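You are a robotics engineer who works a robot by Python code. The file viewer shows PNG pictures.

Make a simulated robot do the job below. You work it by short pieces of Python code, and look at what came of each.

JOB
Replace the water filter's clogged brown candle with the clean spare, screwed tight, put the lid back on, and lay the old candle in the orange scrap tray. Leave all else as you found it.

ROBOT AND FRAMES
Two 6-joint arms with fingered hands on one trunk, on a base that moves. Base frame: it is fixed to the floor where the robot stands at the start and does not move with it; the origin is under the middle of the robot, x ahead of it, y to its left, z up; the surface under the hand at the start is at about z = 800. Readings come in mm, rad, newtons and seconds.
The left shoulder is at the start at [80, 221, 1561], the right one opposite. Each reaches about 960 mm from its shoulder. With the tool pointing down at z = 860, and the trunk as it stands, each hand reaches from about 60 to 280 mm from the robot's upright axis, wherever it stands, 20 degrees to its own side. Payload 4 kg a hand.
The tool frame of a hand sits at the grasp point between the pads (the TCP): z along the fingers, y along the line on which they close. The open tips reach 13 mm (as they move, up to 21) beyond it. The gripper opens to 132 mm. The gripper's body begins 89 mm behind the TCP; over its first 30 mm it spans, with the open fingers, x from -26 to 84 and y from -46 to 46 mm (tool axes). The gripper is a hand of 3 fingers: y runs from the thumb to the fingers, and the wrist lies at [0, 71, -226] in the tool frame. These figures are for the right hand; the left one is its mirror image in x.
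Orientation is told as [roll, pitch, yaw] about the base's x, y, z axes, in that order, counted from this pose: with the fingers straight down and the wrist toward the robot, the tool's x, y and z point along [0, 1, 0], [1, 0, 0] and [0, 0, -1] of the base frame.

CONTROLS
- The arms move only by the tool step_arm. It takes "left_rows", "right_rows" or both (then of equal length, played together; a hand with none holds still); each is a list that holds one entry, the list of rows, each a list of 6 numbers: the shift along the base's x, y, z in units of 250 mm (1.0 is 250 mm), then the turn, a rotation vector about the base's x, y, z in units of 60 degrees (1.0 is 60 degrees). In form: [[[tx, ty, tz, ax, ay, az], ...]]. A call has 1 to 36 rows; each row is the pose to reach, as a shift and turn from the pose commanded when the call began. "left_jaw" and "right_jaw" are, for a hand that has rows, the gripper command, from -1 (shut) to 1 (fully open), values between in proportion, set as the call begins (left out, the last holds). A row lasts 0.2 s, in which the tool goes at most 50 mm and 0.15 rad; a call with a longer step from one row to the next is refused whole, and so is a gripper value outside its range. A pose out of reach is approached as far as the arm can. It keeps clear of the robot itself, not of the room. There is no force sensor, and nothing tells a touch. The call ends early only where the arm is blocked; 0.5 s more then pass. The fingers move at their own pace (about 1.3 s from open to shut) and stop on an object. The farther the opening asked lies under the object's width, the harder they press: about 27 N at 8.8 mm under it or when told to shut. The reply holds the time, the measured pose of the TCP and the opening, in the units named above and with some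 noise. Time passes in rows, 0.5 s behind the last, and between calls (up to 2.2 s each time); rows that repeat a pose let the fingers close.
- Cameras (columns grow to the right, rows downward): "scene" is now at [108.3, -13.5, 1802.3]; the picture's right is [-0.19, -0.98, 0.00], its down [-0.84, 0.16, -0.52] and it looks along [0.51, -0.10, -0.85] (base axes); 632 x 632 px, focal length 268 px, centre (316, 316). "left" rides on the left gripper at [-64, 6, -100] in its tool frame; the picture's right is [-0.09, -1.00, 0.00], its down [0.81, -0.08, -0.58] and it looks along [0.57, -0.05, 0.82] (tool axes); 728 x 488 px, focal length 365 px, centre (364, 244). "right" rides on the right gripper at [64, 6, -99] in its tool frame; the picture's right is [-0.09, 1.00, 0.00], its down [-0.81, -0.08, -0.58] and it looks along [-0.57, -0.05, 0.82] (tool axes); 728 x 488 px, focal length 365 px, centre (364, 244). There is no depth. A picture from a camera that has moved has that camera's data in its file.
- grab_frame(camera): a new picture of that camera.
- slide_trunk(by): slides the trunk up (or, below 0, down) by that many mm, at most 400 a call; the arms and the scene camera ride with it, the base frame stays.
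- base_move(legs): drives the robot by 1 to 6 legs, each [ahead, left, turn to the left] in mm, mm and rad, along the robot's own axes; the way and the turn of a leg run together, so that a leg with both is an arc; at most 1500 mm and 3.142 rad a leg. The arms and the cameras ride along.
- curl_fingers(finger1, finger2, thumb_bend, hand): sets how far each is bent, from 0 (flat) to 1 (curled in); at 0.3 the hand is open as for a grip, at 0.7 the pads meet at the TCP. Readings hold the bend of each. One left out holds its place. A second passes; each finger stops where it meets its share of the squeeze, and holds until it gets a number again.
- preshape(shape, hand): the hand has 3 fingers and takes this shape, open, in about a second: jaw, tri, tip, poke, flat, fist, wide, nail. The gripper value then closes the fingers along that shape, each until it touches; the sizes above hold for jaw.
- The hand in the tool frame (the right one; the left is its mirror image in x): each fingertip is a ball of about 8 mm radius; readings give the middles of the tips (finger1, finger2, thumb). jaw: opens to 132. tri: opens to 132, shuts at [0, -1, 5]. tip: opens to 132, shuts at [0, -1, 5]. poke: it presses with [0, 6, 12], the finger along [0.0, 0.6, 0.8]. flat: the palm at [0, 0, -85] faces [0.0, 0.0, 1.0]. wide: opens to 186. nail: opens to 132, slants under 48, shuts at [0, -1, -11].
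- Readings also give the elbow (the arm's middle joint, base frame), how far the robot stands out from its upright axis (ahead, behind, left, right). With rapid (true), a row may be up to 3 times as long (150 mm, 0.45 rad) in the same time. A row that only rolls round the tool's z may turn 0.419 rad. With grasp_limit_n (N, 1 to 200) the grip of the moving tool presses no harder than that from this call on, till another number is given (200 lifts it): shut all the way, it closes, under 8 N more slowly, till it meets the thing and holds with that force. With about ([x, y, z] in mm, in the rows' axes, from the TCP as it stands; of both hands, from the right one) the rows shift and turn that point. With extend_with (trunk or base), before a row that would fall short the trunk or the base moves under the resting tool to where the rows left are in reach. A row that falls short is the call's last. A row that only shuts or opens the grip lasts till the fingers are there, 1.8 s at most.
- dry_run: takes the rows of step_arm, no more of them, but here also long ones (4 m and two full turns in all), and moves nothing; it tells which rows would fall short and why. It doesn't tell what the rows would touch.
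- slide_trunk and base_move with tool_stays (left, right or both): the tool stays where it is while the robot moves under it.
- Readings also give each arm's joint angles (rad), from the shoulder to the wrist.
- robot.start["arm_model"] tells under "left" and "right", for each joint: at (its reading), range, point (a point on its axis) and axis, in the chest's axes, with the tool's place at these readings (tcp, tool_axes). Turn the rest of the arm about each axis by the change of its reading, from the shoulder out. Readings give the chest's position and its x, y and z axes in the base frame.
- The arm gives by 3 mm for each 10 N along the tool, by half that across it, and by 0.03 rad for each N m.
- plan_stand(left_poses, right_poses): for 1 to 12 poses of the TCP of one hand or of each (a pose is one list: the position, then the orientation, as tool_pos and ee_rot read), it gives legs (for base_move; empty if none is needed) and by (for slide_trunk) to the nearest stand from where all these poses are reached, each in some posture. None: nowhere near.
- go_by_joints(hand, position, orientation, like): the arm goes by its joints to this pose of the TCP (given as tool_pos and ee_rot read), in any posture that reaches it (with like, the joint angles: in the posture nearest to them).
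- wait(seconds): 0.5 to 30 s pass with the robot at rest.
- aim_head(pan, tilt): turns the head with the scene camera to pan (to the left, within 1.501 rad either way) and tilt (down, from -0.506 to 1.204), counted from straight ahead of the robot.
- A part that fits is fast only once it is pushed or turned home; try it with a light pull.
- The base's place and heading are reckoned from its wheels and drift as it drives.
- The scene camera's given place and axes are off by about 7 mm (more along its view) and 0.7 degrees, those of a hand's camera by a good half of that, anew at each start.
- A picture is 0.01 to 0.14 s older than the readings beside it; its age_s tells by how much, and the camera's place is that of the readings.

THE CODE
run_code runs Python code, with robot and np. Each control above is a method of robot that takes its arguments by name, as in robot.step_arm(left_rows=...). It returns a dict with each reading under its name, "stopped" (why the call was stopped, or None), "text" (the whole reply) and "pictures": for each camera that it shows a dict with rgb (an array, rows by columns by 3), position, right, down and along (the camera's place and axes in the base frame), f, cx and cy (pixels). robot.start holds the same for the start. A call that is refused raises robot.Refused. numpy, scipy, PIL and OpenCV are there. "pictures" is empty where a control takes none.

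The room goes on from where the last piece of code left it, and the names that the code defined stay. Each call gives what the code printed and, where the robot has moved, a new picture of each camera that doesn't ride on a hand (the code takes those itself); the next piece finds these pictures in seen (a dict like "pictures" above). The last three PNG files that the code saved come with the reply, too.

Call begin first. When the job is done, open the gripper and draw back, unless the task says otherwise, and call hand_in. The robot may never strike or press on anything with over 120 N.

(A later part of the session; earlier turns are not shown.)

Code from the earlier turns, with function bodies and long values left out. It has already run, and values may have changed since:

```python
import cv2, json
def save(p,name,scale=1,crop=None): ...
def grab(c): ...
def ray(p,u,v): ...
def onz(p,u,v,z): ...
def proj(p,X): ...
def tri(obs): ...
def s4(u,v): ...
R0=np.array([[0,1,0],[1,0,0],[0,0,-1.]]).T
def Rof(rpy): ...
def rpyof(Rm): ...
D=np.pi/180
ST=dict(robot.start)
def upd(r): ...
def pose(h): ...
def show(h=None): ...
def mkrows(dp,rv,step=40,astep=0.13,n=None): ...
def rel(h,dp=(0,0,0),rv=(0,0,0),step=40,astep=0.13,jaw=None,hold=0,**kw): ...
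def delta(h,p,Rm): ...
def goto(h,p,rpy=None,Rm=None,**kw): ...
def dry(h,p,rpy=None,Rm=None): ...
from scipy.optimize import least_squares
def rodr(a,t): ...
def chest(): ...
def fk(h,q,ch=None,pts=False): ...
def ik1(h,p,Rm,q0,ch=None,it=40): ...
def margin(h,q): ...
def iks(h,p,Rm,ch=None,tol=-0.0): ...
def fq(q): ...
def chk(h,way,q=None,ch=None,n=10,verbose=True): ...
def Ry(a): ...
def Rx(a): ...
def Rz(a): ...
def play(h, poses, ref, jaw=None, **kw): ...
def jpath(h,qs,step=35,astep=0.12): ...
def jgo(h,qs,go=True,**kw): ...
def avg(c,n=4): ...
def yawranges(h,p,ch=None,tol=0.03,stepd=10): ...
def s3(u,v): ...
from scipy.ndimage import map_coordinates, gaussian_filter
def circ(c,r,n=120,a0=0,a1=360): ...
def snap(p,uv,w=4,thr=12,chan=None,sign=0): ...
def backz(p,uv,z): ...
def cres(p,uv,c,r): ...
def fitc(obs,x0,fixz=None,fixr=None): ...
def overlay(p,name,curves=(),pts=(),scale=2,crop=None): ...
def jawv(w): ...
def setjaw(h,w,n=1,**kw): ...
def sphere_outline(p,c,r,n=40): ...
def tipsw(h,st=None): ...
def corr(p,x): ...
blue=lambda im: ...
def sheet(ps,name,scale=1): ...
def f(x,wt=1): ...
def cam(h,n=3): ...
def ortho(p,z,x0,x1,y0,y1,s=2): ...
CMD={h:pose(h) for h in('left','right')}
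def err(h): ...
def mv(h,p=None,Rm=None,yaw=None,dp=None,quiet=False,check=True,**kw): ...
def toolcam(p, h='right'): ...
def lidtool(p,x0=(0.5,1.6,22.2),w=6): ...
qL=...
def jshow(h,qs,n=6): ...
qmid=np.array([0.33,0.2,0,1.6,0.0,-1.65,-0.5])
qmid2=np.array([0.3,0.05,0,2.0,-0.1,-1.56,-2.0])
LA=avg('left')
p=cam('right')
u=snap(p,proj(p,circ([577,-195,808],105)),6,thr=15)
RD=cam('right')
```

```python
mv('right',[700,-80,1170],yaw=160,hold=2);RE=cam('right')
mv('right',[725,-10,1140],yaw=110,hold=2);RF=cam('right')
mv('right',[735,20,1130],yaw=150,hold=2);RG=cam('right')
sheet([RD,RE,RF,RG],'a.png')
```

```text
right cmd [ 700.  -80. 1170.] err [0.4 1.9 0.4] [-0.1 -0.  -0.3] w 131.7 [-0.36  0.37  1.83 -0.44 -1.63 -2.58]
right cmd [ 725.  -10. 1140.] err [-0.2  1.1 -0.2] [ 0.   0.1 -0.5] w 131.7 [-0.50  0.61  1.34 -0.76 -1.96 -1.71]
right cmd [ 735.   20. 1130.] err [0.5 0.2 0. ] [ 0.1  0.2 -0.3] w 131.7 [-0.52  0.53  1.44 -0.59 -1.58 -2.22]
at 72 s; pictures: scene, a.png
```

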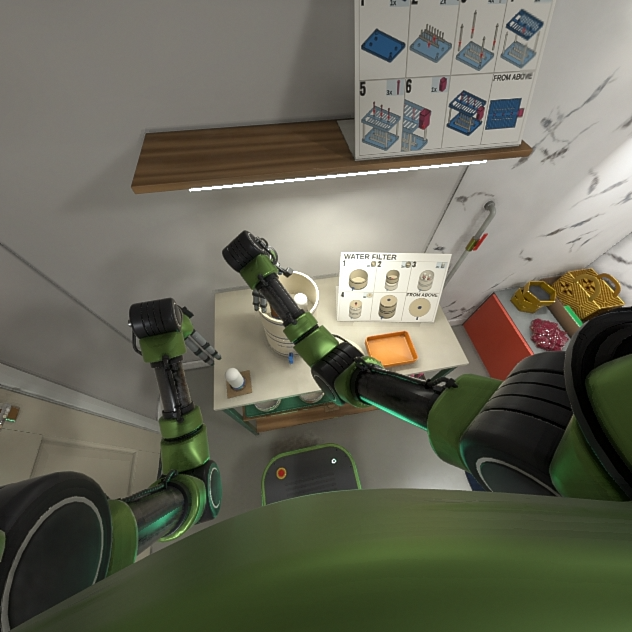

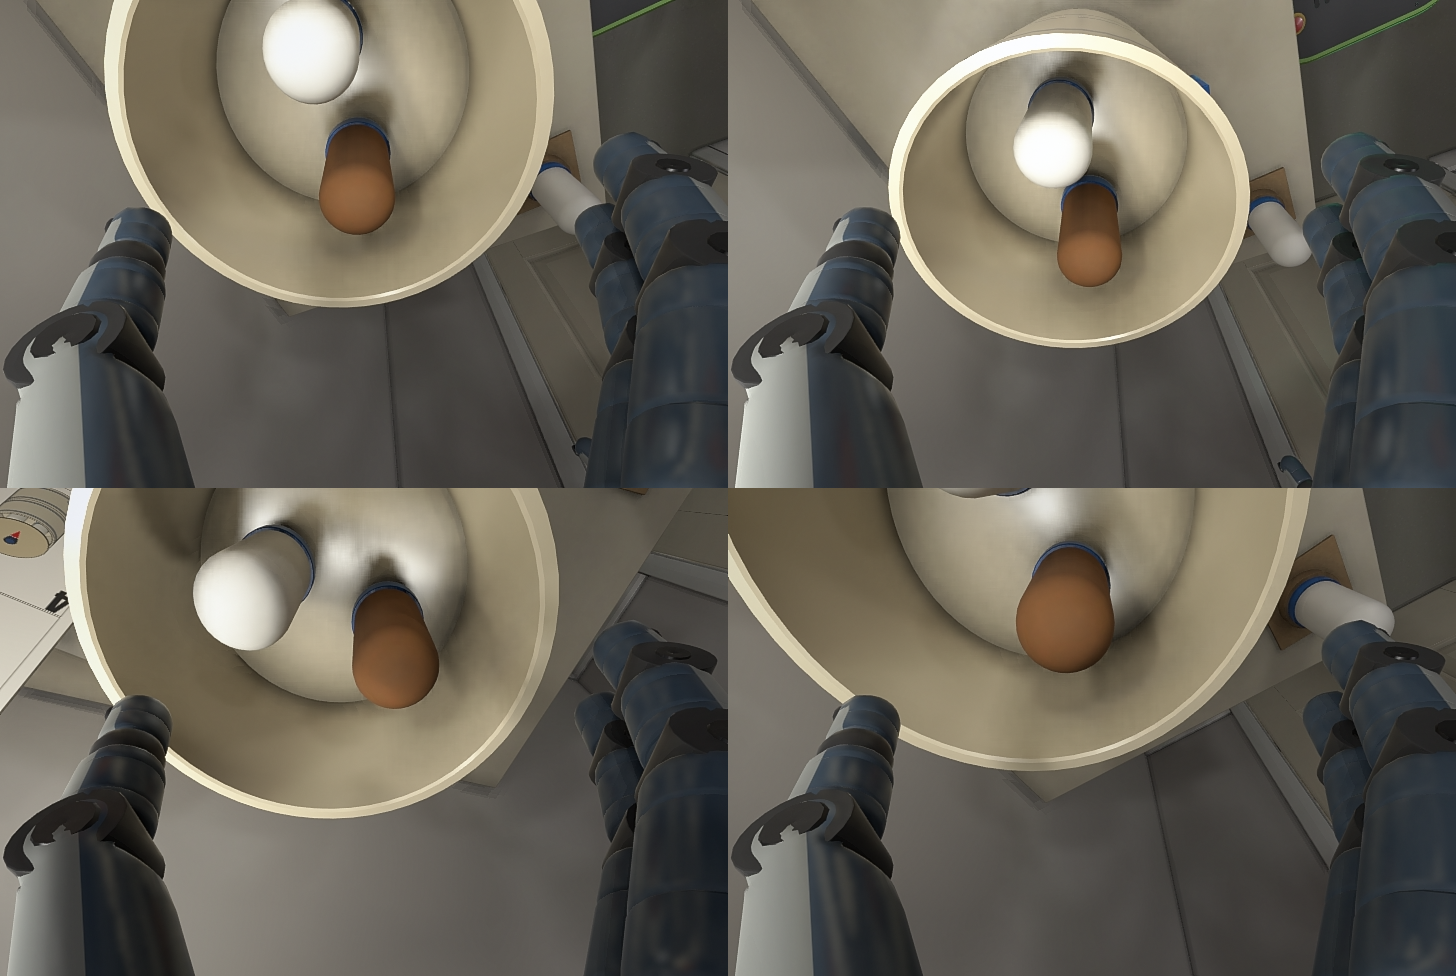

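```python
VS=[RD,RE,RF,RG]
for p in VS:
    x=np.array([740,-28.5,1080,105.])
    for w in(4,2):
        u=snap(p,proj(p,circ(x[:3],x[3],200)),w,thr=15,chan=lambda im:im.mean(2),sign=0);x,e=fitc([(p,u)],x,fixr=105)
    print(x,e,len(u))
def rays(p,uv):
    uv=np.asarray(uv,float)
    d=np.array(p['along'])+np.outer((uv[:,0]-p['cx'])/p['f'],p['right'])+np.outer((uv[:,1]-p['cy'])/p['f'],p['down'])
    return np.array(p['position']),d/np.linalg.norm(d,axis=1)[:,None]
def capdist(p,uv,c,ax=(0,0,-1),Lc=90):
    o,d=rays(p,uv);ax=np.array(ax,float);ax/=np.linalg.norm(ax)
    w=np.array(c)-o;b=d@ax;t=(b*(d@w)-w@ax)/(1-b*b);t=np.clip(t,0,Lc)
    Q=w+t[:,None]*ax;return np.linalg.norm(Q-(Q*d).sum(1)[:,None]*d,axis=1),t
def capout(p,c,r,ax=(0,0,-1),Lc=70,sc=2):
    c=np.array(c,float);ax=np.array(ax,float)/np.linalg.norm(ax)
    pts=np.vstack([proj(p,sphere_outline(p,c+ax*t,r,72)) for t in(0,Lc)]).astype('f4')
    hull=cv2.convexHull(pts)[:,0];hull=np.vstack([hull,hull[:1]])
    sl=np.r_[0,np.cumsum(np.linalg.norm(np.diff(hull,axis=0),axis=1))];ss=np.arange(0,sl[-1],sc)
    uv=np.stack([np.interp(ss,sl,hull[:,i]) for i in(0,1)],1)
    return uv
def capsnap(p,c,r,w=4,ax=(0,0,-1),tmax=55,**kw):
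    u=snap(p,capout(p,c,r,ax),w,**kw)
    if len(u)==0: return u
    return u[capdist(p,u,c,ax)[1]<tmax]
def capfit(views,c,r,fixr=False,fixz=False,ws=(6,3,2),tmax=55,**kw):
    x=np.r_[c,r].astype(float)
    for w in ws:
        U=[capsnap(p,x[:3],x[3],w,tmax=tmax,**kw) for p in views]
        x0=x.copy()
        def f(x):
            return np.concatenate([capdist(p,u,x[:3])[0]-x[3] for p,u in zip(views,U) if len(u)]+[[(x[3]-x0[3])*100*fixr,(x[2]-x0[2])*100*fixz]])
        s=least_squares(f,x,loss='soft_l1',f_scale=.3);x=s.x
    return x,np.median(np.abs(s.fun)),U
Xb,e=tri([(RD,357,196),(RE,1089-728,254),(RF,396,665-488),(RG,1065-728,623-488)]);print(Xb,e)
Xw,e=tri([(RD,311,50),(RE,1053-728,149),(RF,242,600-488)]);print(Xw,e)
red=lambda im:(im[...,0]-im[...,1])/(im.sum(2)+20)*600
xb,e,U=capfit(VS,Xb,24,chan=red,thr=5);print('brown',xb,e)
for p in VS: print(capfit([p],xb[:3],xb[3],fixr=True,chan=red,thr=5)[:2])
xw,e,Uw=capfit(VS[:3],Xw,24,tmax=5,thr=10);print('white',xw,e)
overlay(RF,'a.png',[circ([*xb[:2],950],26)],[U[2],Uw[2]],scale=4,crop=(150,0,500,260))
overlay(RE,'b.png',[circ([*xb[:2],950],26)],[U[1],Uw[1]],scale=4,crop=(200,30,500,310))
```

```text
[ 739.9  -27.3 1080.8  105. ] 0.018124398445862326 137
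[ 741.5  -29.1 1080.9  105. ] 0.13293538547857056 197
[ 740.   -28.2 1080.6  105. ] 0.018564563536162947 131
[ 740.2  -27.4 1080.9  105. ] 0.04857897162058536 95
[ 749.1   14.6 1043.8] [array([-1.8, -0.5]), array([ 1.9, -0.1]), array([0.2, 0.4]), array([-0.4,  0.4])]
[ 732.4  -70.8 1050.4] [array([-1.6, -0.6]), array([ 2. , -0.5]), array([0.3, 1.5])]
brown [ 747.8   13.7 1048.    23.9] 0.40167745177796554
(array([ 747.5,   14.3, 1047.8,   23.9]), np.float64(0.13568502450763198))
(array([ 749.2,   12.5, 1047.5,   23.9]), np.float64(0.17500260143653534))
(array([ 748. ,   13.4, 1047.6,   23.9]), np.float64(0.12106501446888451))
(array([ 747.8,   14.1, 1048.2,   23.9]), np.float64(0.10358337462437461))
white [ 732.7  -69.6 1047.    24.3] 0.3603285545163466
at 72 s; pictures: a.png, b.png
```

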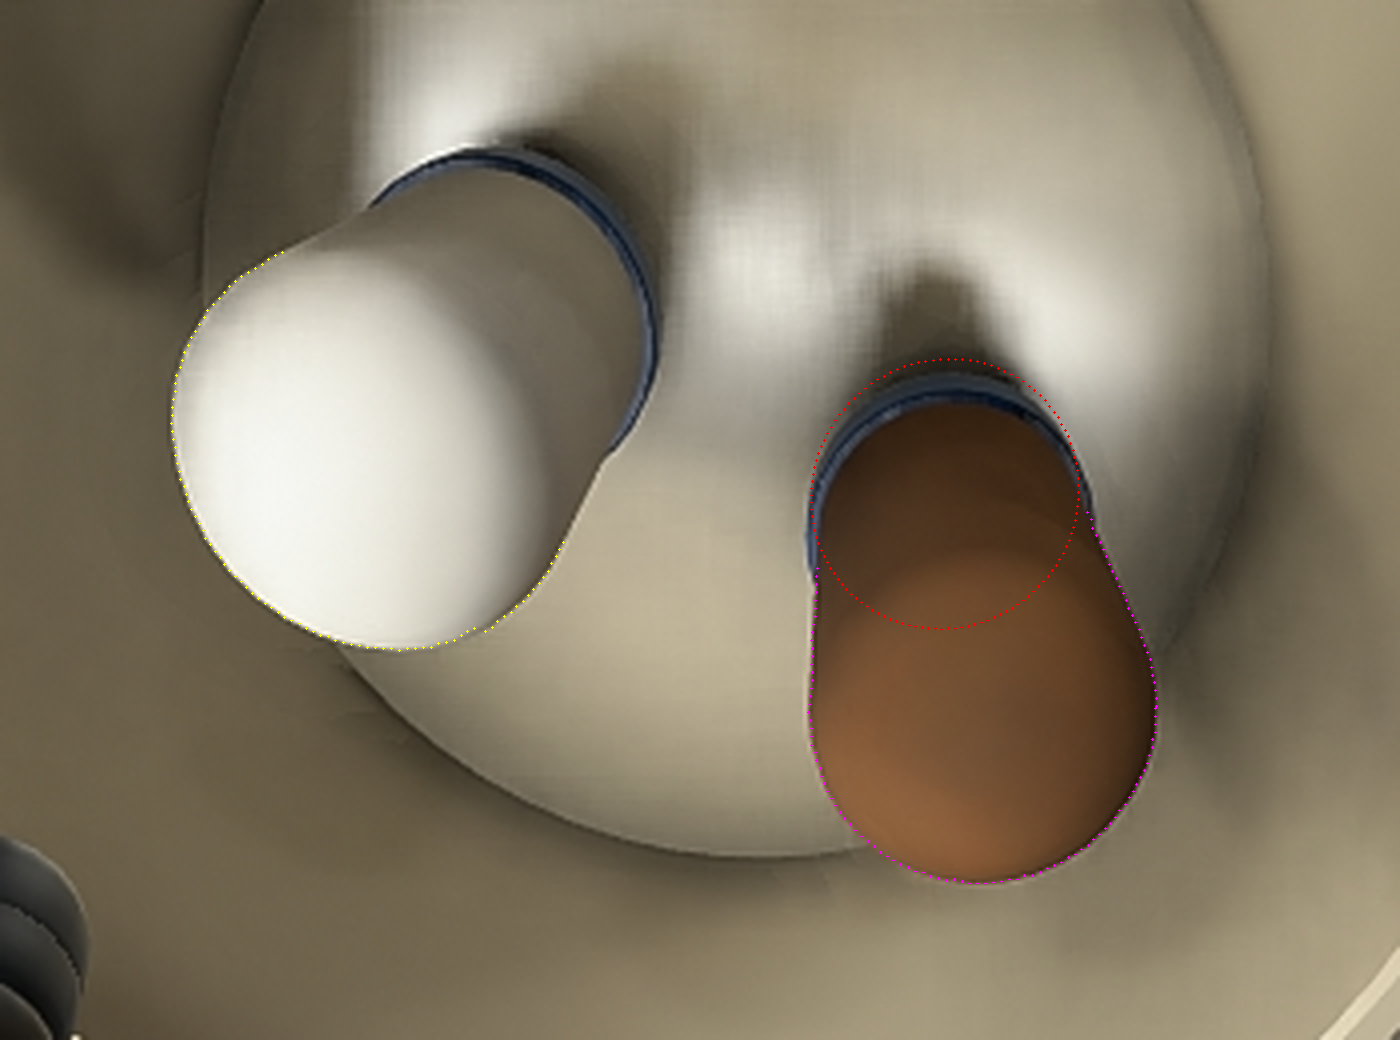

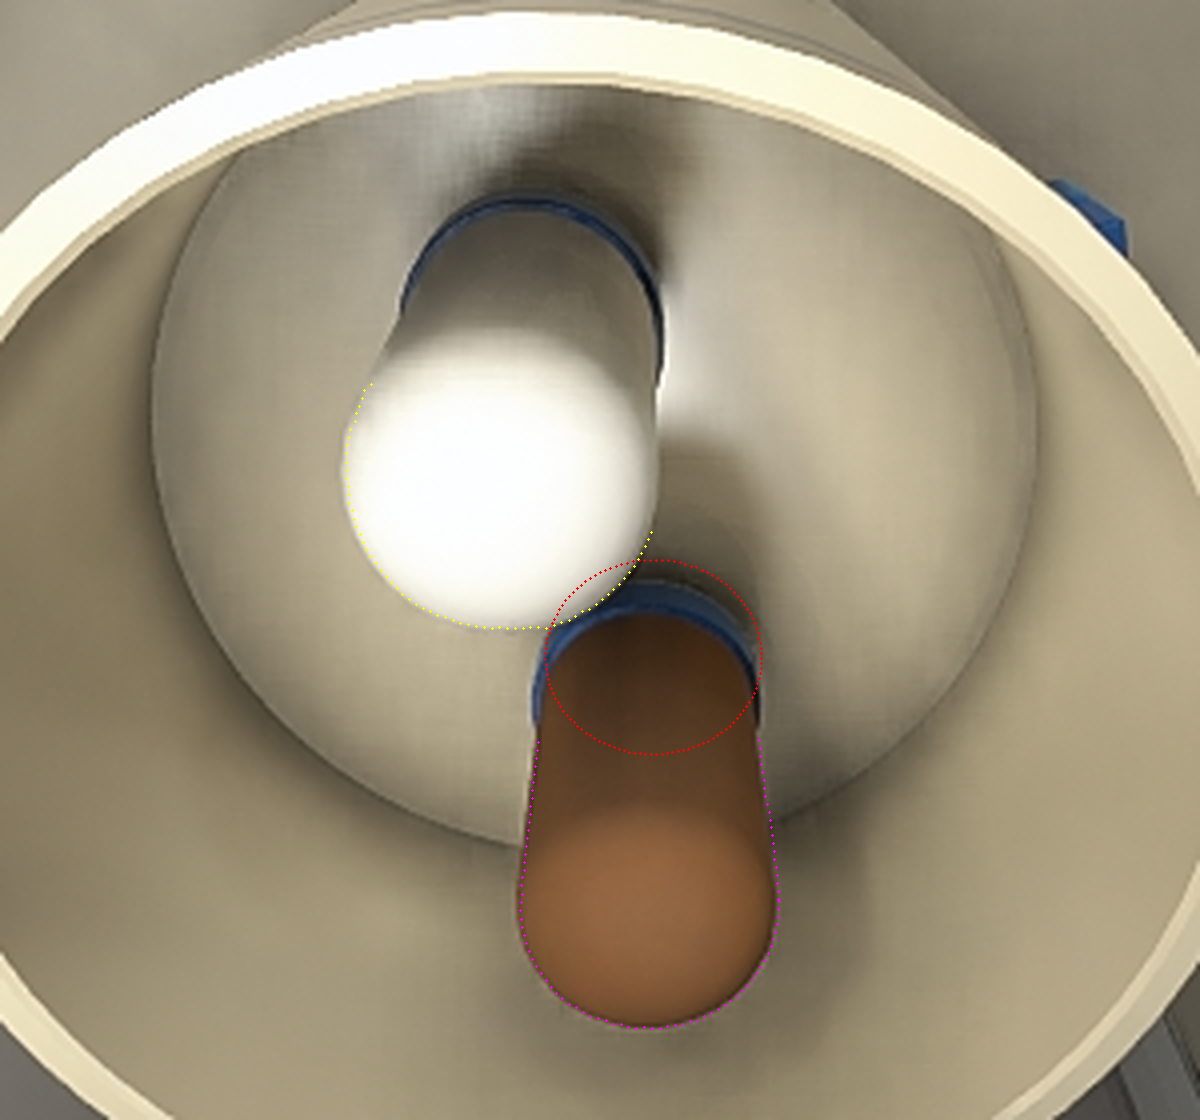

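```python
CB=np.array([748,13.7]);CW=np.array([732.6,-69.7]);FC=np.array([740.3,-28.])
mv('right',[700,0,1135],yaw=185,jaw=jawv(58),hold=4)
mv('left',[640,215,1130],Rm=Rx(-40)@Rz(-170)@R0,hold=2)
print(ST['right_fingertips'])
LB=avg('left');LB['st']=dict(ST);RH=cam('right')
save(LB,'a.png',2);save(RH,'b.png',2)
```

```text
right cmd [ 700.    0. 1135.] err [1.3 0.3 0.6] [ 0.1 -0.  -0.3] w 57.6 [-0.46  0.36  1.73 -0.24 -1.43 -2.81]
left cmd [ 640.  215. 1130.] err [-0.8  0.8  0.9] [ 0.2 -0.3  0.2] w 131.7 [ 0.33  0.09  1.95  0.63 -1.45 -2.92]
[[11.8, 36.8, 4.3], [-11.5, 37.0, 5.5], [0.4, -38.2, 4.3]]
at 77 s; pictures: scene, a.png, b.png
```

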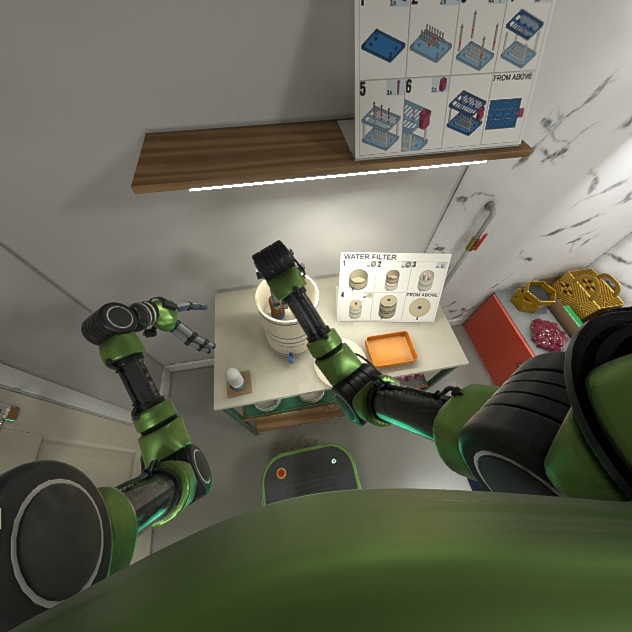

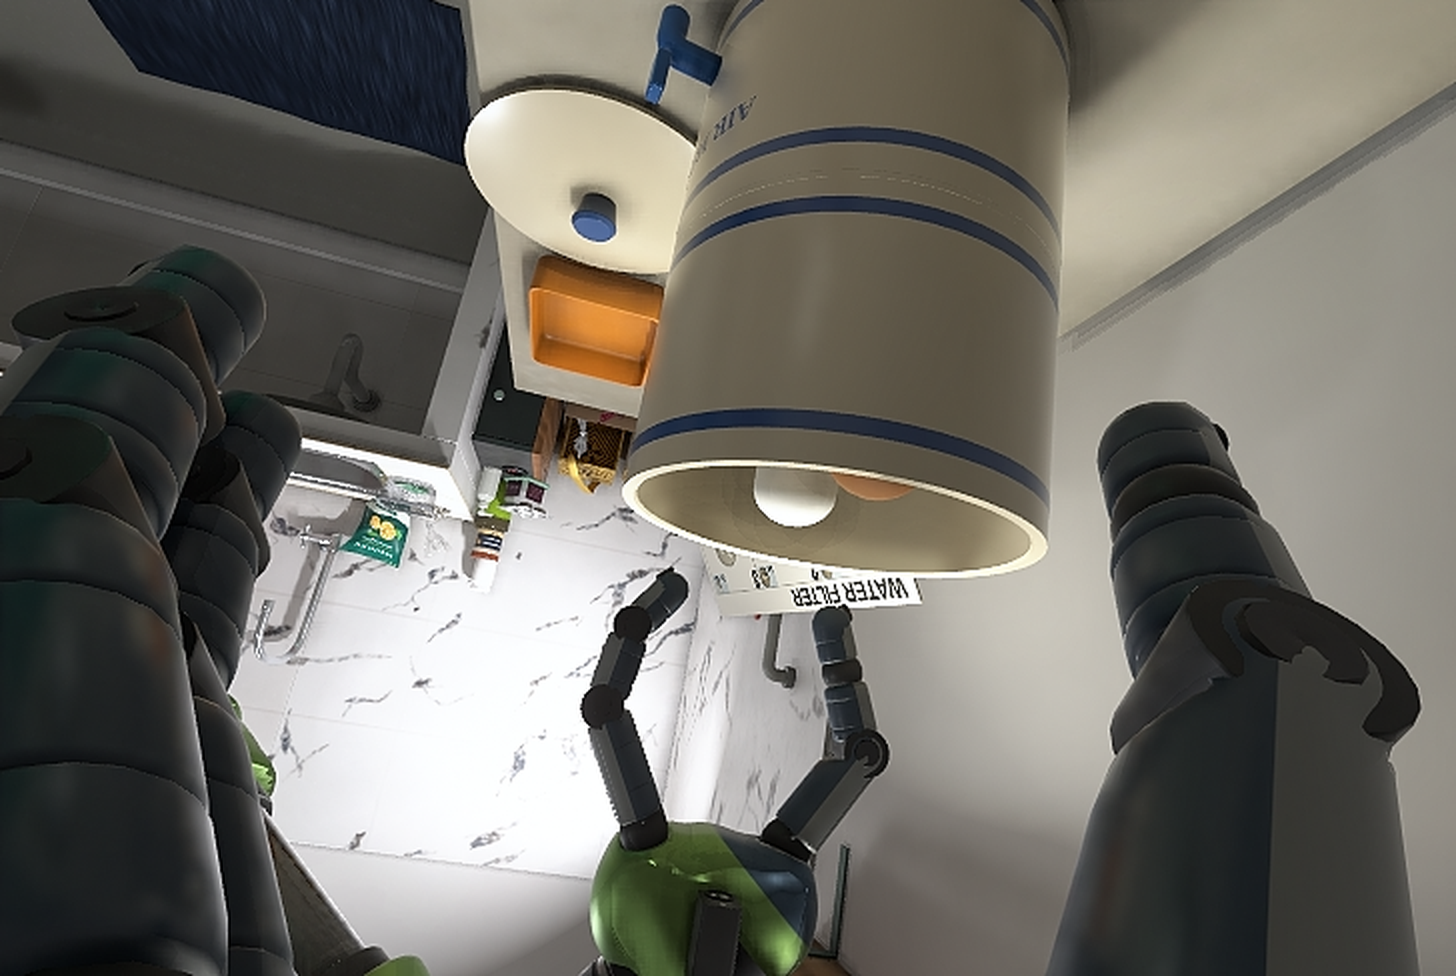

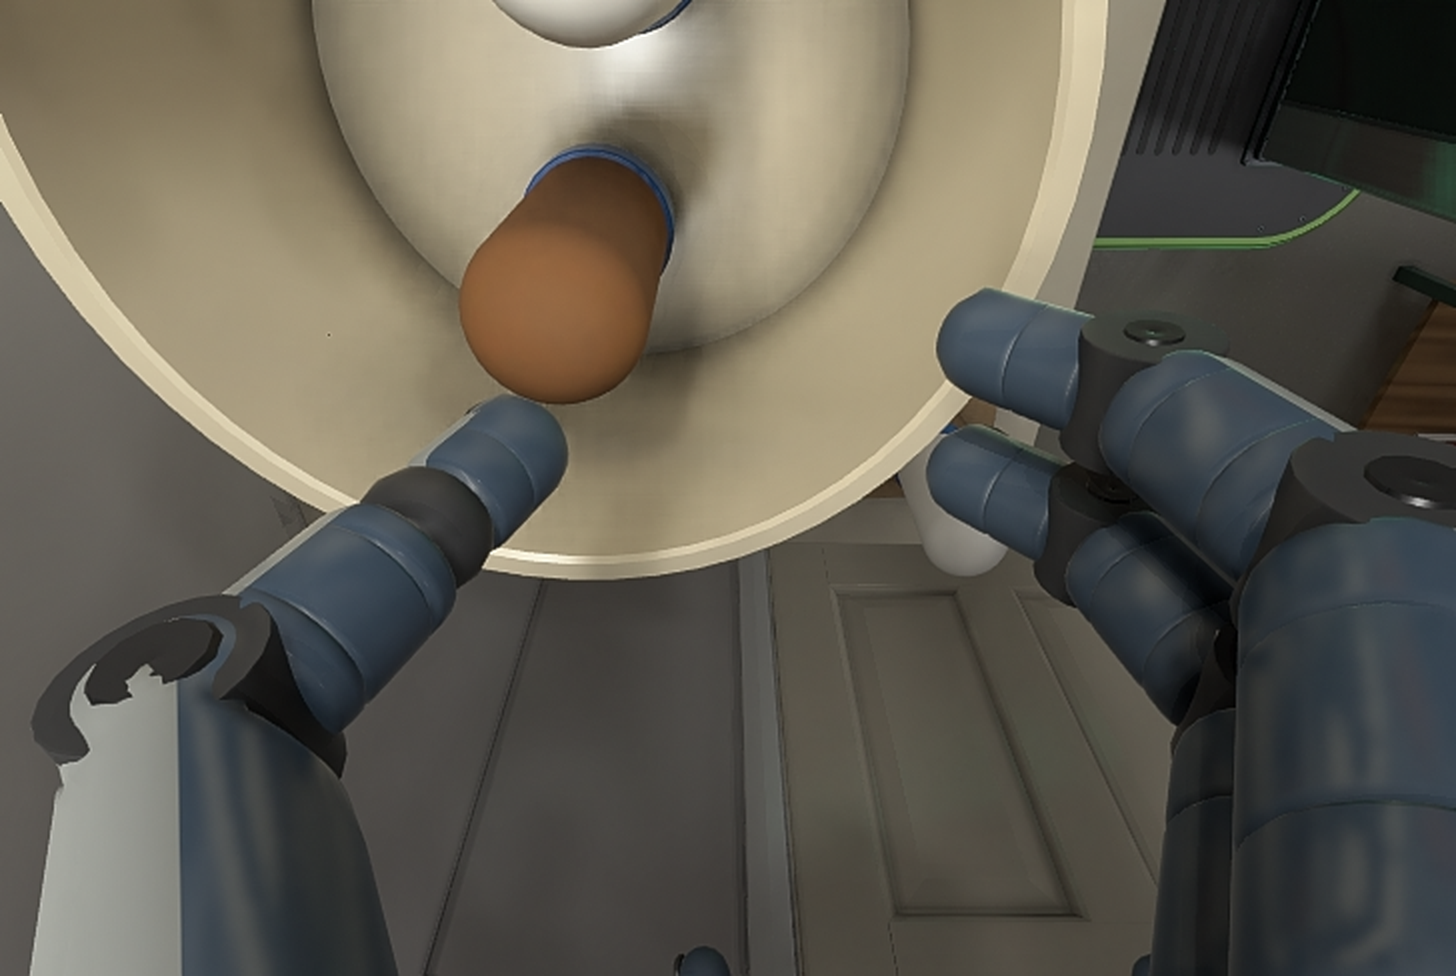

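```python
def planeview(p,o,ex,ey,xr,yr,s=5,grid=10):
    xs=np.arange(xr[0],xr[1],1/s);ys=np.arange(yr[0],yr[1],1/s)
    X,Y=np.meshgrid(xs,ys);P=o+X[...,None]*ex+Y[...,None]*ey;uv=proj(p,P)
    im=cv2.remap(p['rgb'],(uv[...,0]-.5).astype('f4'),(uv[...,1]-.5).astype('f4'),cv2.INTER_CUBIC)
    im=(255*(im/255.)**.6).astype(np.uint8)
    for x in range(int(np.ceil(xr[0]/grid))*grid,xr[1],grid):
        cv2.line(im,(int((x-xr[0])*s),0),(int((x-xr[0])*s),im.shape[0]),(255,0,0) if x%50==0 else (0,160,255),1);cv2.putText(im,str(x),(int((x-xr[0])*s)+2,12),0,.4,(255,255,0),1)
    for y in range(int(np.ceil(yr[0]/grid))*grid,yr[1],grid):
        cv2.line(im,(0,int((y-yr[0])*s)),(im.shape[1],int((y-yr[0])*s)),(255,0,0) if y%50==0 else (0,160,255),1);cv2.putText(im,str(y),(0,int((y-yr[0])*s)-2),0,.4,(255,255,0),1)
    return im
pp,RR=pose('right')
save({'rgb':planeview(LB,pp-RR[:,0]*6,RR[:,1],RR[:,2],(-90,90),(-110,25),7)},'a.png')
pt=toolcam(RH)
def onx(p,u,v,x):
    o,d=ray(p,u,v);return o+d*(x-o[0])/d[0]
for x in(21,23): print('DIP',onx(pt,1154/2,331/2,x),onx(pt,1108/2,487/2,x-24),'PIP',onx(pt,1420/2,478/2,x))
print('thumb',onx(pt,150/2,660/2,11),onx(pt,428/2,525/2,0))
```

```text
DIP [ 21.   47.3 -18.2] [ -3.   48.6 -14.5] PIP [ 21.   53.  -48.6]
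DIP [ 23.   44.8 -22.4] [ -1.   47.1 -17.2] PIP [ 23.   50.2 -51.2]
thumb [ 11.  -55.1 -48.7] [  0.  -43.9 -15.5]
at 77 s; pictures: a.png
```

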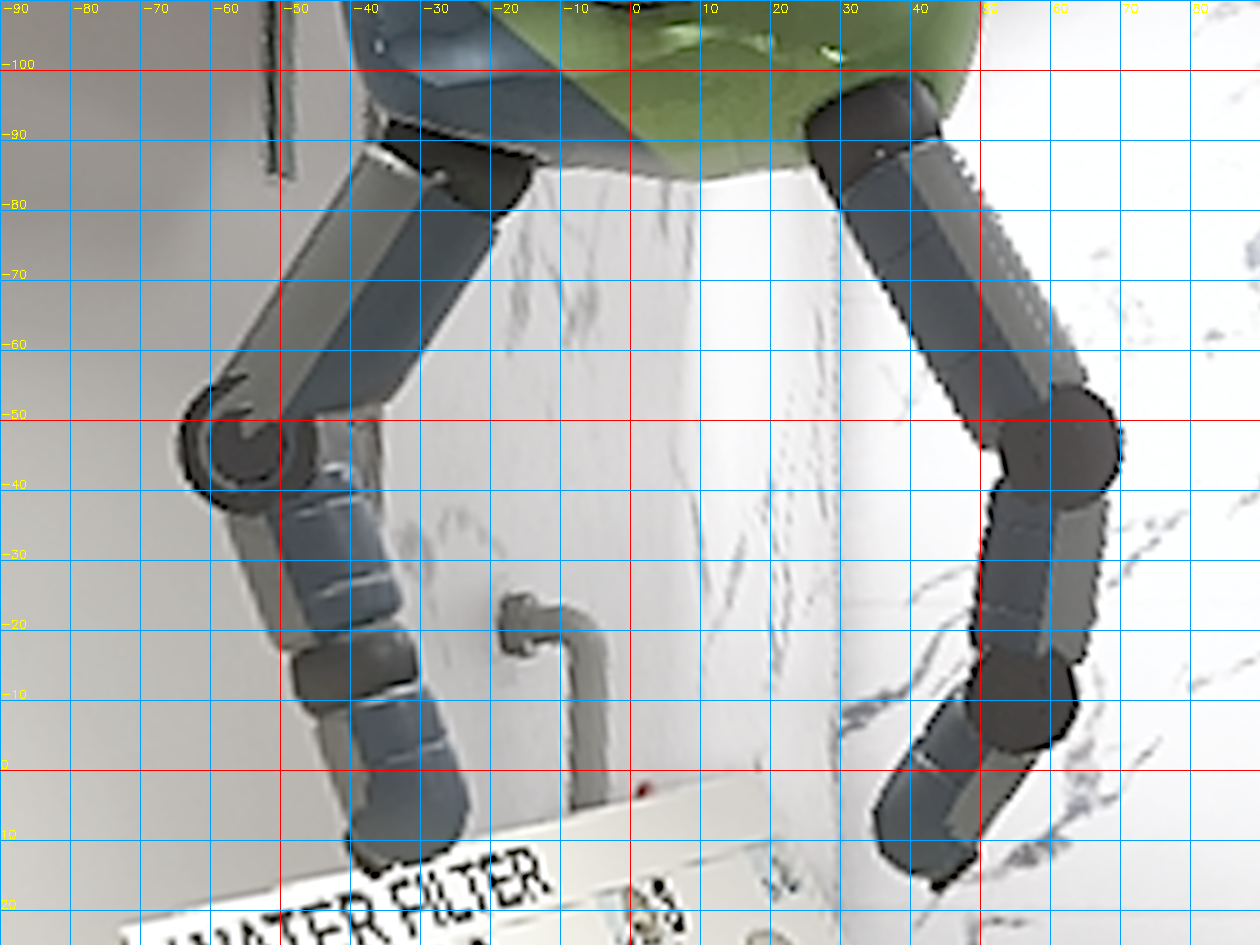

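```python
# radial profile in view RD at rim height
p=RD;c=np.array([739.9,-27.3,1080.8])
for a in(0,180,90):
    rr=np.arange(92,108,.5);P=c+np.outer(rr,[np.cos(a*D),np.sin(a*D),0]);uv=proj(p,P)
    print(a,[(float(r),int(v)) for r,v in zip(rr,map_coordinates(p['rgb'].mean(2),[uv[:,1]-.5,uv[:,0]-.5],order=1))][::1])
def fingers(w):
    d=(w-58)/2
    F=[np.array([[sx*12,37+d,5],[sx*12,51+d*.85,-13],[sx*12,57+d*.55,-48],[sx*12,31,-92]]) for sx in(1,-1)]
    F.append(np.array([[0,-38-d,4],[0,-44-d*.85,-15],[0,-58-d*.55,-48],[0,-30,-88]]))
    return np.vstack([f[i]+(f[i+1]-f[i])*t for f in F for i in range(3) for t in np.linspace(0,1,8)])
def clear(p,Rm,w,Rin=96):
    P=np.array(p)+fingers(w)@Rm.T;r=np.linalg.norm(P[:,:2]-FC,axis=1)
    dw=np.hypot(np.maximum(Rin-r,0),np.maximum(P[:,2]-1081,0))-9.5
    dc=np.hypot(np.linalg.norm(P[:,:2]-CW,axis=1),np.maximum(P[:,2]-1048,0))-24-9.5
    return round(dw.min(),1),round(dc.min(),1)
for yaw in range(140,211,5):
    Rm=Rz(yaw)@R0;p=np.r_[CB,1045]-Rm[:,1]*1.2
    q,ok=ik1('right',p,Rm,ST['right_joint angles'])
    print(yaw,clear(p,Rm,56),clear(p,Rm,42),fq(q),'%.2f'%margin('right',q).min())
save(RD,'a.png',8,(90,20,190,120))
```

```text
0 [(92.0, 122), (92.5, 122), (93.0, 121), (93.5, 121), (94.0, 121), (94.5, 121), (95.0, 120), (95.5, 117), (96.0, 113), (96.5, 147), (97.0, 191), (97.5, 207), (98.0, 201), (98.5, 199), (99.0, 199), (99.5, 202), (100.0, 203), (100.5, 202), (101.0, 202), (101.5, 202), (102.0, 206), (102.5, 215), (103.0, 171), (103.5, 106), (104.0, 54), (104.5, 54), (105.0, 52), (105.5, 50), (106.0, 47), (106.5, 46), (107.0, 45), (107.5, 43)]
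180 [(92.0, 153), (92.5, 153), (93.0, 153), (93.5, 153), (94.0, 153), (94.5, 153), (95.0, 153), (95.5, 153), (96.0, 153), (96.5, 153), (97.0, 150), (97.5, 180), (98.0, 192), (98.5, 189), (99.0, 190), (99.5, 190), (100.0, 190), (100.5, 191), (101.0, 191), (101.5, 190), (102.0, 190), (102.5, 190), (103.0, 190), (103.5, 190), (104.0, 191), (104.5, 197), (105.0, 152), (105.5, 125), (106.0, 128), (106.5, 128), (107.0, 129), (107.5, 129)]
90 [(92.0, 143), (92.5, 144), (93.0, 144), (93.5, 144), (94.0, 144), (94.5, 144), (95.0, 144), (95.5, 142), (96.0, 140), (96.5, 172), (97.0, 212), (97.5, 215), (98.0, 212), (98.5, 214), (99.0, 212), (99.5, 181), (100.0, 156), (100.5, 158), (101.0, 160), (101.5, 161), (102.0, 160), (102.5, 160), (103.0, 160), (103.5, 164), (104.0, 164), (104.5, 152), (105.0, 105), (105.5, 56), (106.0, 49), (106.5, 52), (107.0, 54), (107.5, 55)]
140 (np.float64(-2.2), np.float64(40.3)) (np.float64(1.4), np.float64(40.7)) [-0.51  0.56  1.14 -0.65 -1.44 -1.94] 0.57
145 (np.float64(-0.5), np.float64(43.7)) (np.float64(3.0), np.float64(43.7)) [-0.50  0.54  1.17 -0.62 -1.39 -2.02] 0.61
150 (np.float64(1.4), np.float64(47.0)) (np.float64(4.8), np.float64(46.5)) [-0.50  0.53  1.19 -0.59 -1.35 -2.10] 0.66
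155 (np.float64(3.5), np.float64(50.3)) (np.float64(6.8), np.float64(49.2)) [-0.49  0.51  1.22 -0.56 -1.31 -2.19] 0.70
160 (np.float64(5.7), np.float64(53.2)) (np.float64(8.9), np.float64(49.5)) [-0.48  0.50  1.24 -0.52 -1.27 -2.27] 0.73
165 (np.float64(8.1), np.float64(50.1)) (np.float64(11.2), np.float64(46.8)) [-0.48  0.48  1.26 -0.47 -1.23 -2.36] 0.64
170 (np.float64(10.6), np.float64(46.9)) (np.float64(13.6), np.float64(44.2)) [-0.47  0.47  1.28 -0.42 -1.20 -2.46] 0.54
175 (np.float64(13.2), np.float64(43.7)) (np.float64(16.1), np.float64(41.6)) [-0.46  0.46  1.30 -0.37 -1.17 -2.56] 0.45
180 (np.float64(11.2), np.float64(40.5)) (np.float64(14.4), np.float64(39.0)) [-0.45  0.45  1.31 -0.31 -1.14 -2.66] 0.35
185 (np.float64(8.8), np.float64(37.3)) (np.float64(12.0), np.float64(36.4)) [-0.44  0.45  1.32 -0.25 -1.12 -2.76] 0.24
190 (np.float64(6.5), np.float64(34.2)) (np.float64(9.8), np.float64(34.0)) [-0.43  0.44  1.33 -0.18 -1.10 -2.86] 0.14
195 (np.float64(4.5), np.float64(31.1)) (np.float64(7.7), np.float64(31.1)) [-0.42  0.44  1.34 -0.11 -1.09 -2.97] 0.03
200 (np.float64(2.4), np.float64(27.6)) (np.float64(5.8), np.float64(27.9)) [-0.40  0.43  1.34 -0.04 -1.08 -3.08] -0.08
205 (np.float64(0.5), np.float64(23.9)) (np.float64(4.2), np.float64(24.7)) [-0.39  0.43  1.34  0.03 -1.08 -3.19] -0.19
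210 (np.float64(-1.3), np.float64(20.2)) (np.float64(2.7), np.float64(21.3)) [-0.38  0.44  1.34  0.10 -1.08 -3.30] -0.30
at 77 s; pictures: a.png
```

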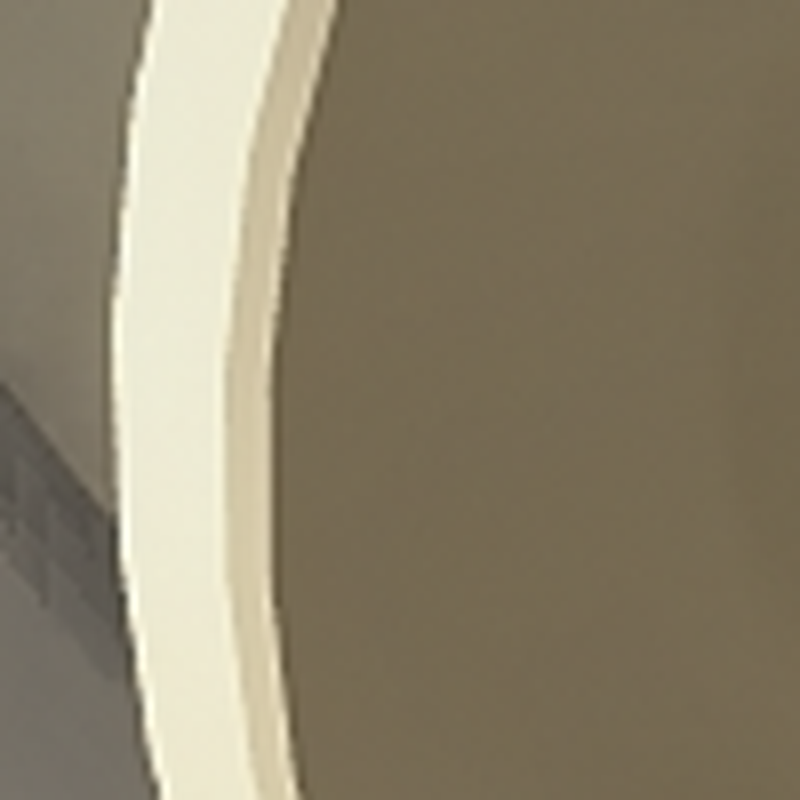

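```python
def at(c,z,yaw,off=(0,1.2)):
    Rm=Rz(yaw)@R0
    return np.r_[c[:2],z]-Rm[:,0]*off[0]-Rm[:,1]*off[1],Rm
def flipcam(p):
    # camera in a tool frame with z up: (x,y,z)->(-x... ) keep right-handed: X=-x_tool,Y=y_tool,Z=-z_tool
    q=toolcam(p);Fm=np.array([-1,1,-1.])
    for k in('position','right','down','along'): q[k]=q[k]*Fm
    return q
def candtool(p,c0,chan=None,thr=5,ws=(6,3,2),tmax=40):
    x,e,U=capfit([flipcam(p)],[-c0[0],c0[1],-c0[2]],24,fixr=True,chan=chan,thr=thr,ws=ws,tmax=tmax)
    return x[:3]*[-1,1,-1],round(e,2),U[0]
def rimfit(p,x0=None):
    x=np.array([*FC,1080.8,105.]) if x0 is None else x0
    for w in(5,2):
        u=snap(p,proj(p,circ(x[:3],x[3],240)),w,thr=15,chan=lambda im:im.mean(2));x,e=fitc([(p,u)],x,fixr=105)
    return x[:3],round(e,2),u
mv('right',*at(CB,1100,175),hold=2)
p=cam('right');print(candtool(p,[0,1.2,52],red)[:2],capfit([p],[*CB,1048],24,fixr=True,chan=red,thr=5)[:2],rimfit(p)[:2]);save(p,'a.png',1.5)
```

```text
right cmd [ 749.2   13.6 1100. ] err [ 1.6 -0.9 -1. ] [-0.  -0.1 -0.1] w 58.1 [-0.46  0.48  1.44 -0.36 -1.31 -2.61]
(array([ 0.8,  3.3, 52.4]), np.float64(0.1)) (array([ 747.1,   14.4, 1047. ,   24. ]), np.float64(0.09647458929820019)) (array([ 739.6,  -27.3, 1080. ]), np.float64(0.23))
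at 78 s; pictures: scene, a.png
```

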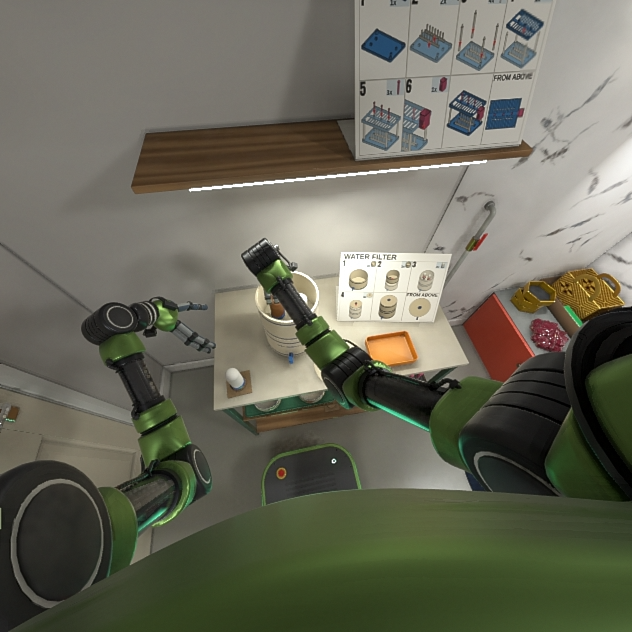

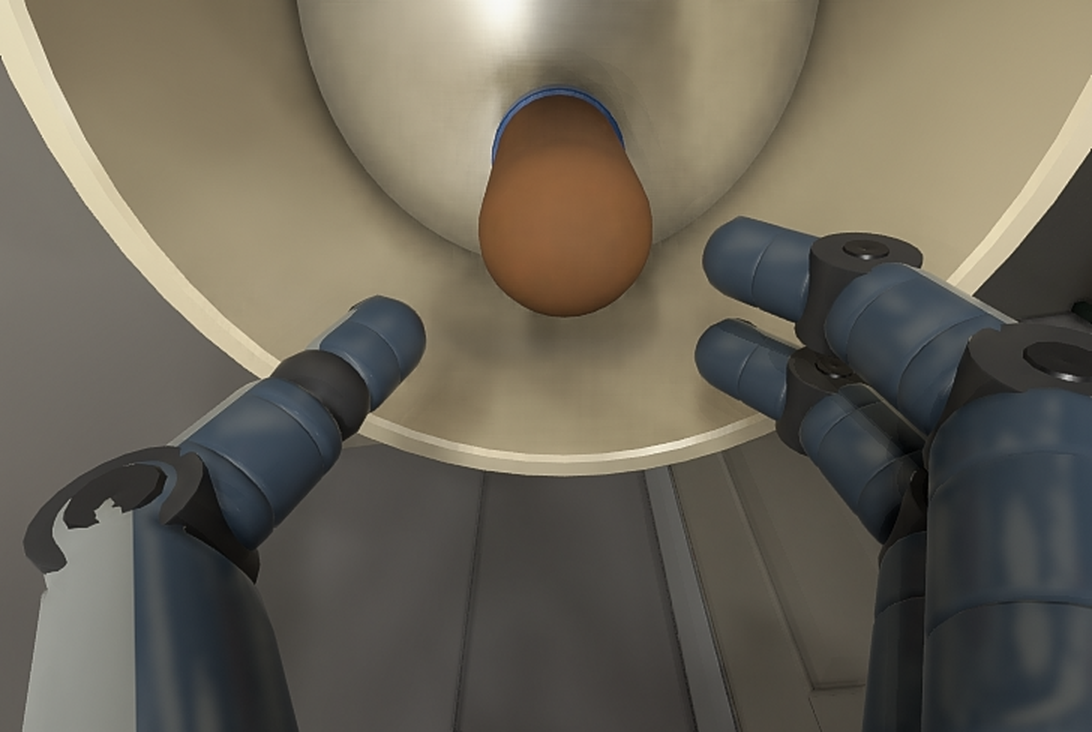

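```python
CC=np.array([746.8,13.4])   # candle axis in commanded coordinates
mv('right',*at(CC,1045,175),step=10,hold=2)
p=cam('right');c,e,u=candtool(p,[0.5,1.5,-2.6],red,tmax=1);print(c,e,len(u),rimfit(p)[:2],ST['right_fingertips'])
overlay(p,'a.png',[],[u],scale=2)
LC0=avg('left');save(LC0,'b.png',4,(280,170,580,400))
```

```text
right cmd [ 748.    13.3 1045. ] err [ 0.3 -0.5 -0.3] [-0.  -0.1 -0.1] w 58.1 [-0.46  0.45  1.33 -0.38 -1.18 -2.56]
numpy/_core/fromnumeric.py:3860: RuntimeWarning: Mean of empty slice.
  return _methods._mean(a, axis=axis, dtype=dtype,
numpy/_core/_methods.py:144: RuntimeWarning: invalid value encountered in scalar divide
  ret = ret.dtype.type(ret / rcount)
[-0.2  0.9 -2.8] 0.14 162 (array([ 740.2,  -28.1, 1080.6]), np.float64(nan)) [[11.8, 36.8, 4.3], [-11.5, 37.0, 5.5], [0.4, -38.2, 4.3]]
at 80 s; pictures: scene, a.png, b.png
```

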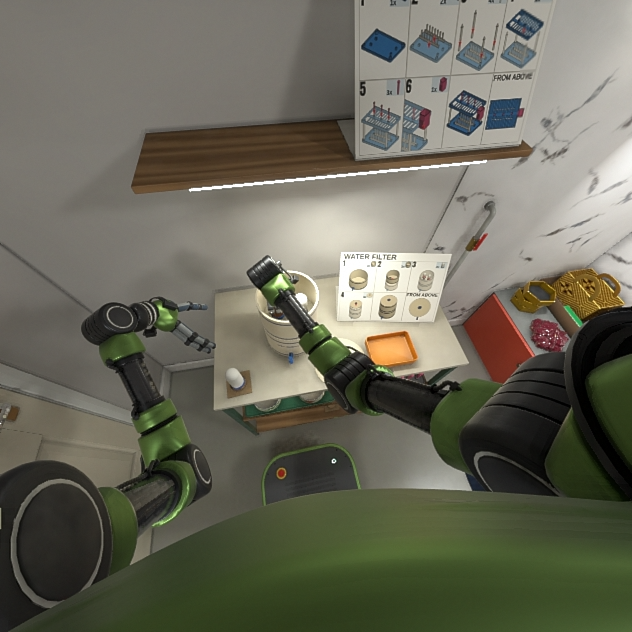

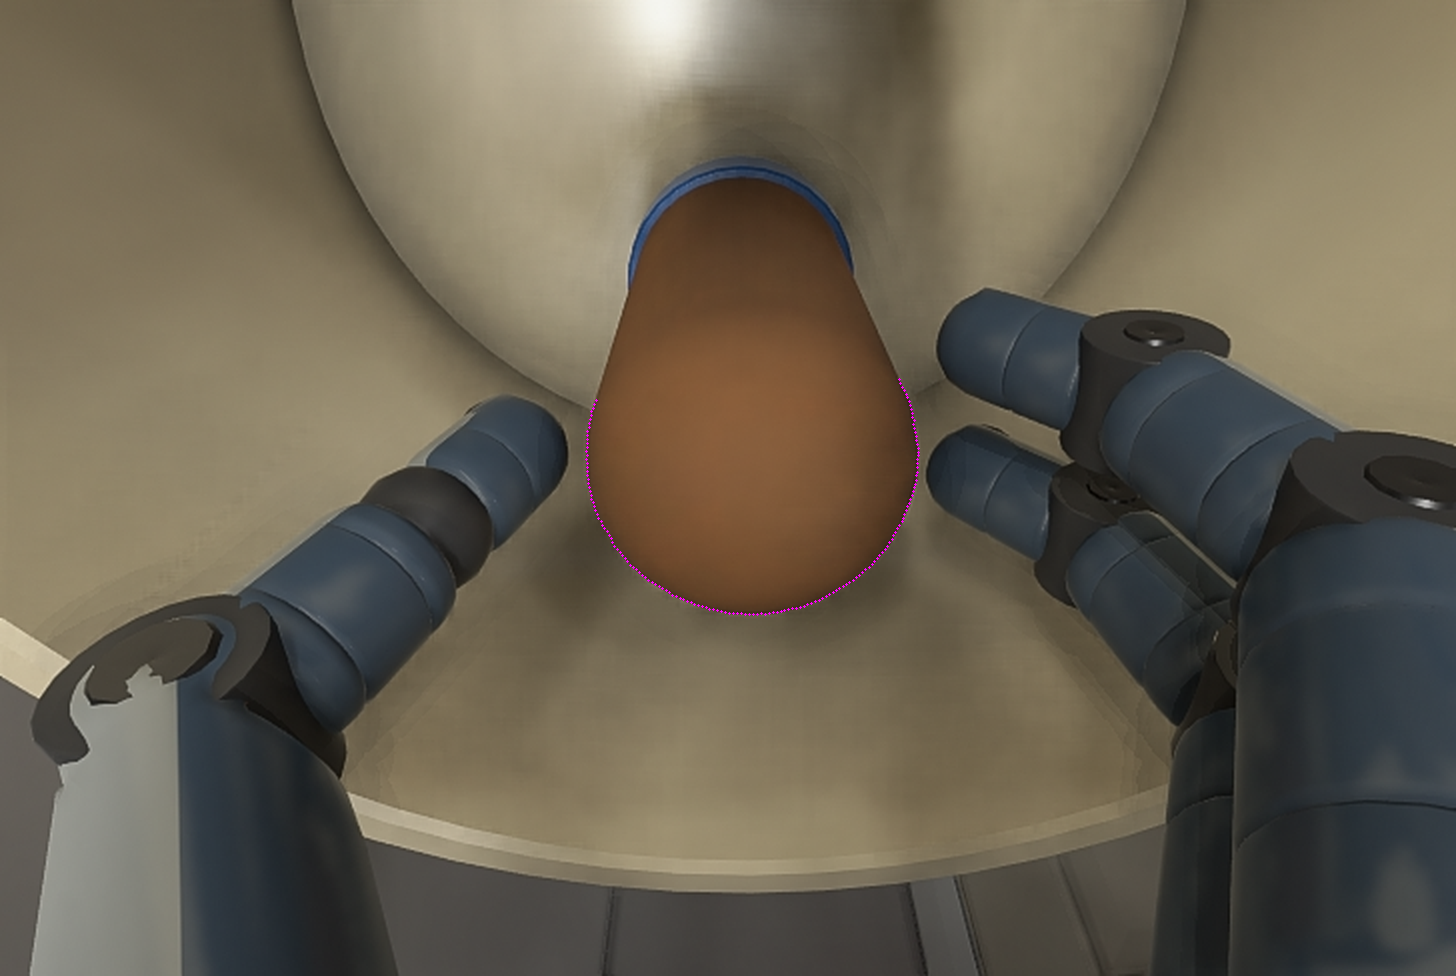

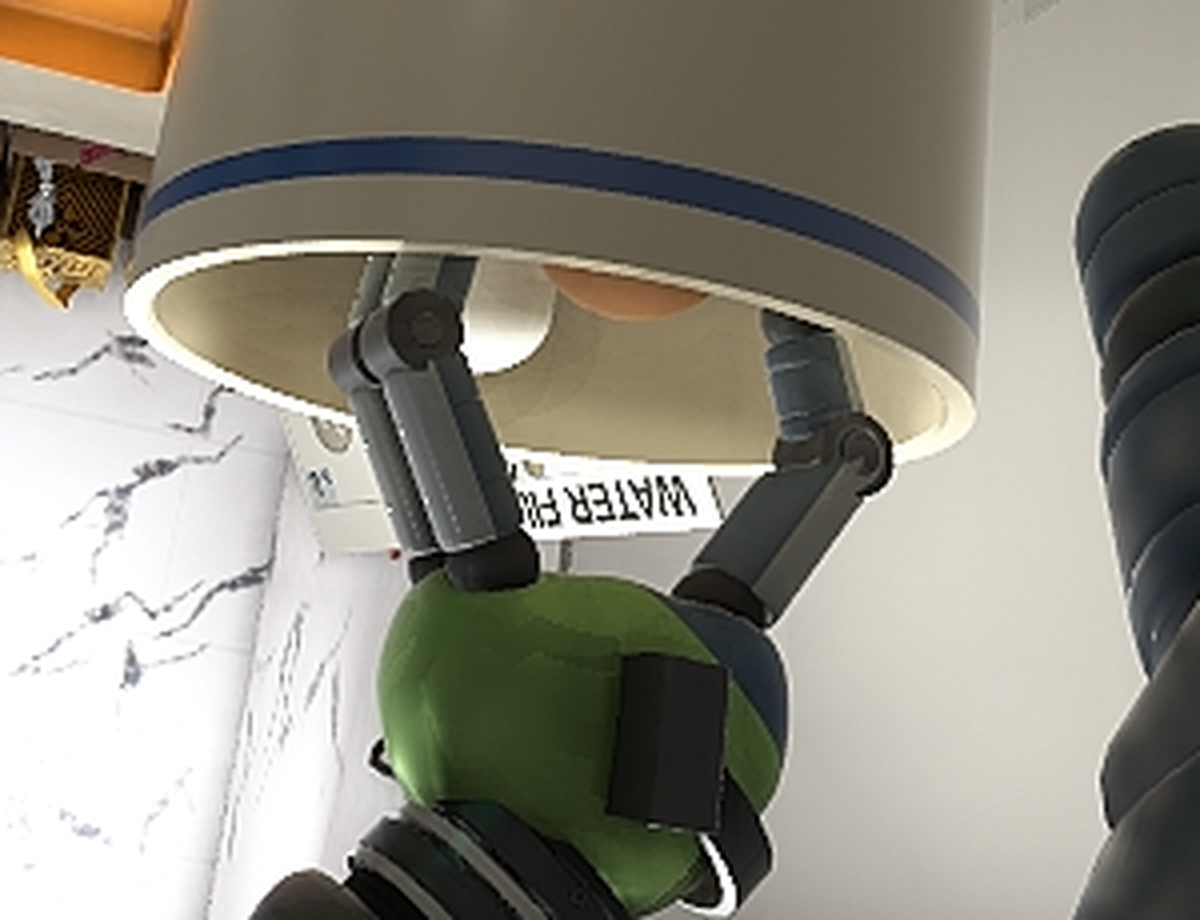

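```python
def tipcentre(h='right'):
    T=np.array(ST[h+'_fingertips'])[:,:2];A=2*(T[1:]-T[0]);b=(T[1:]**2).sum(1)-(T[0]**2).sum();c=np.linalg.solve(A,b)
    return np.r_[c,np.linalg.norm(T[0]-c)]
mv('right',*at(CC,1045,157),jaw=jawv(54),astep=.1,hold=1)
p=cam('right',2);print(candtool(p,[0,1,-2.8],red,tmax=1)[:2])
setjaw('right',0);print(ST['right_width'],ST['right_fingertips'],tipcentre(),err('right'))
G0=cam('right');print(candtool(G0,[0,1,-2.8],red,tmax=1)[:2])
for y in(162,167):
    mv('right',*at(CC,1045,y),astep=.045);print(tipcentre())
G1=cam('right');print(candtool(G1,[0,1,-2.8],red,tmax=1)[:2])
sheet([G0,G1],'a.png');LC1=avg('left');sheet([LC0,LC1],'b.png')
```

```text
right cmd [ 747.9   12.9 1045. ] err [ 0.7  0.6 -1.2] [-0.   0.1 -0.4] w 54.2 [-0.49  0.49  1.26 -0.55 -1.31 -2.22]
(array([ 0.1, -0.2, -3.1]), np.float64(0.14))
41.2 [[11.7, 26.5, 4.6], [-11.7, 26.1, 5.3], [-0.4, -28.8, 2.9]] [ 0.4 -0.  28.8] (array([ 0.6, -0.8, -1. ]), array([ 0. ,  0.2, -0.3]))
(array([ 0.5,  0.8, -3.9]), np.float64(0.12))
right cmd [ 747.9   13.  1045. ] err [ 0.5 -0.8 -0.7] [-0.1  0.2 -1. ] w 40.5 [-0.49  0.48  1.28 -0.51 -1.28 -2.29]
[ 0.4 -0.  28.8]
right cmd [ 748.    13.1 1045. ] err [ 0.3 -0.9 -0.6] [-0.   0.4 -0.7] w 40.6 [-0.48  0.46  1.30 -0.46 -1.24 -2.39]
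[ 0.4 -0.  28.8]
(array([ 0.4,  0.7, -3.5]), np.float64(0.13))
at 85 s; pictures: scene, a.png, b.png
```

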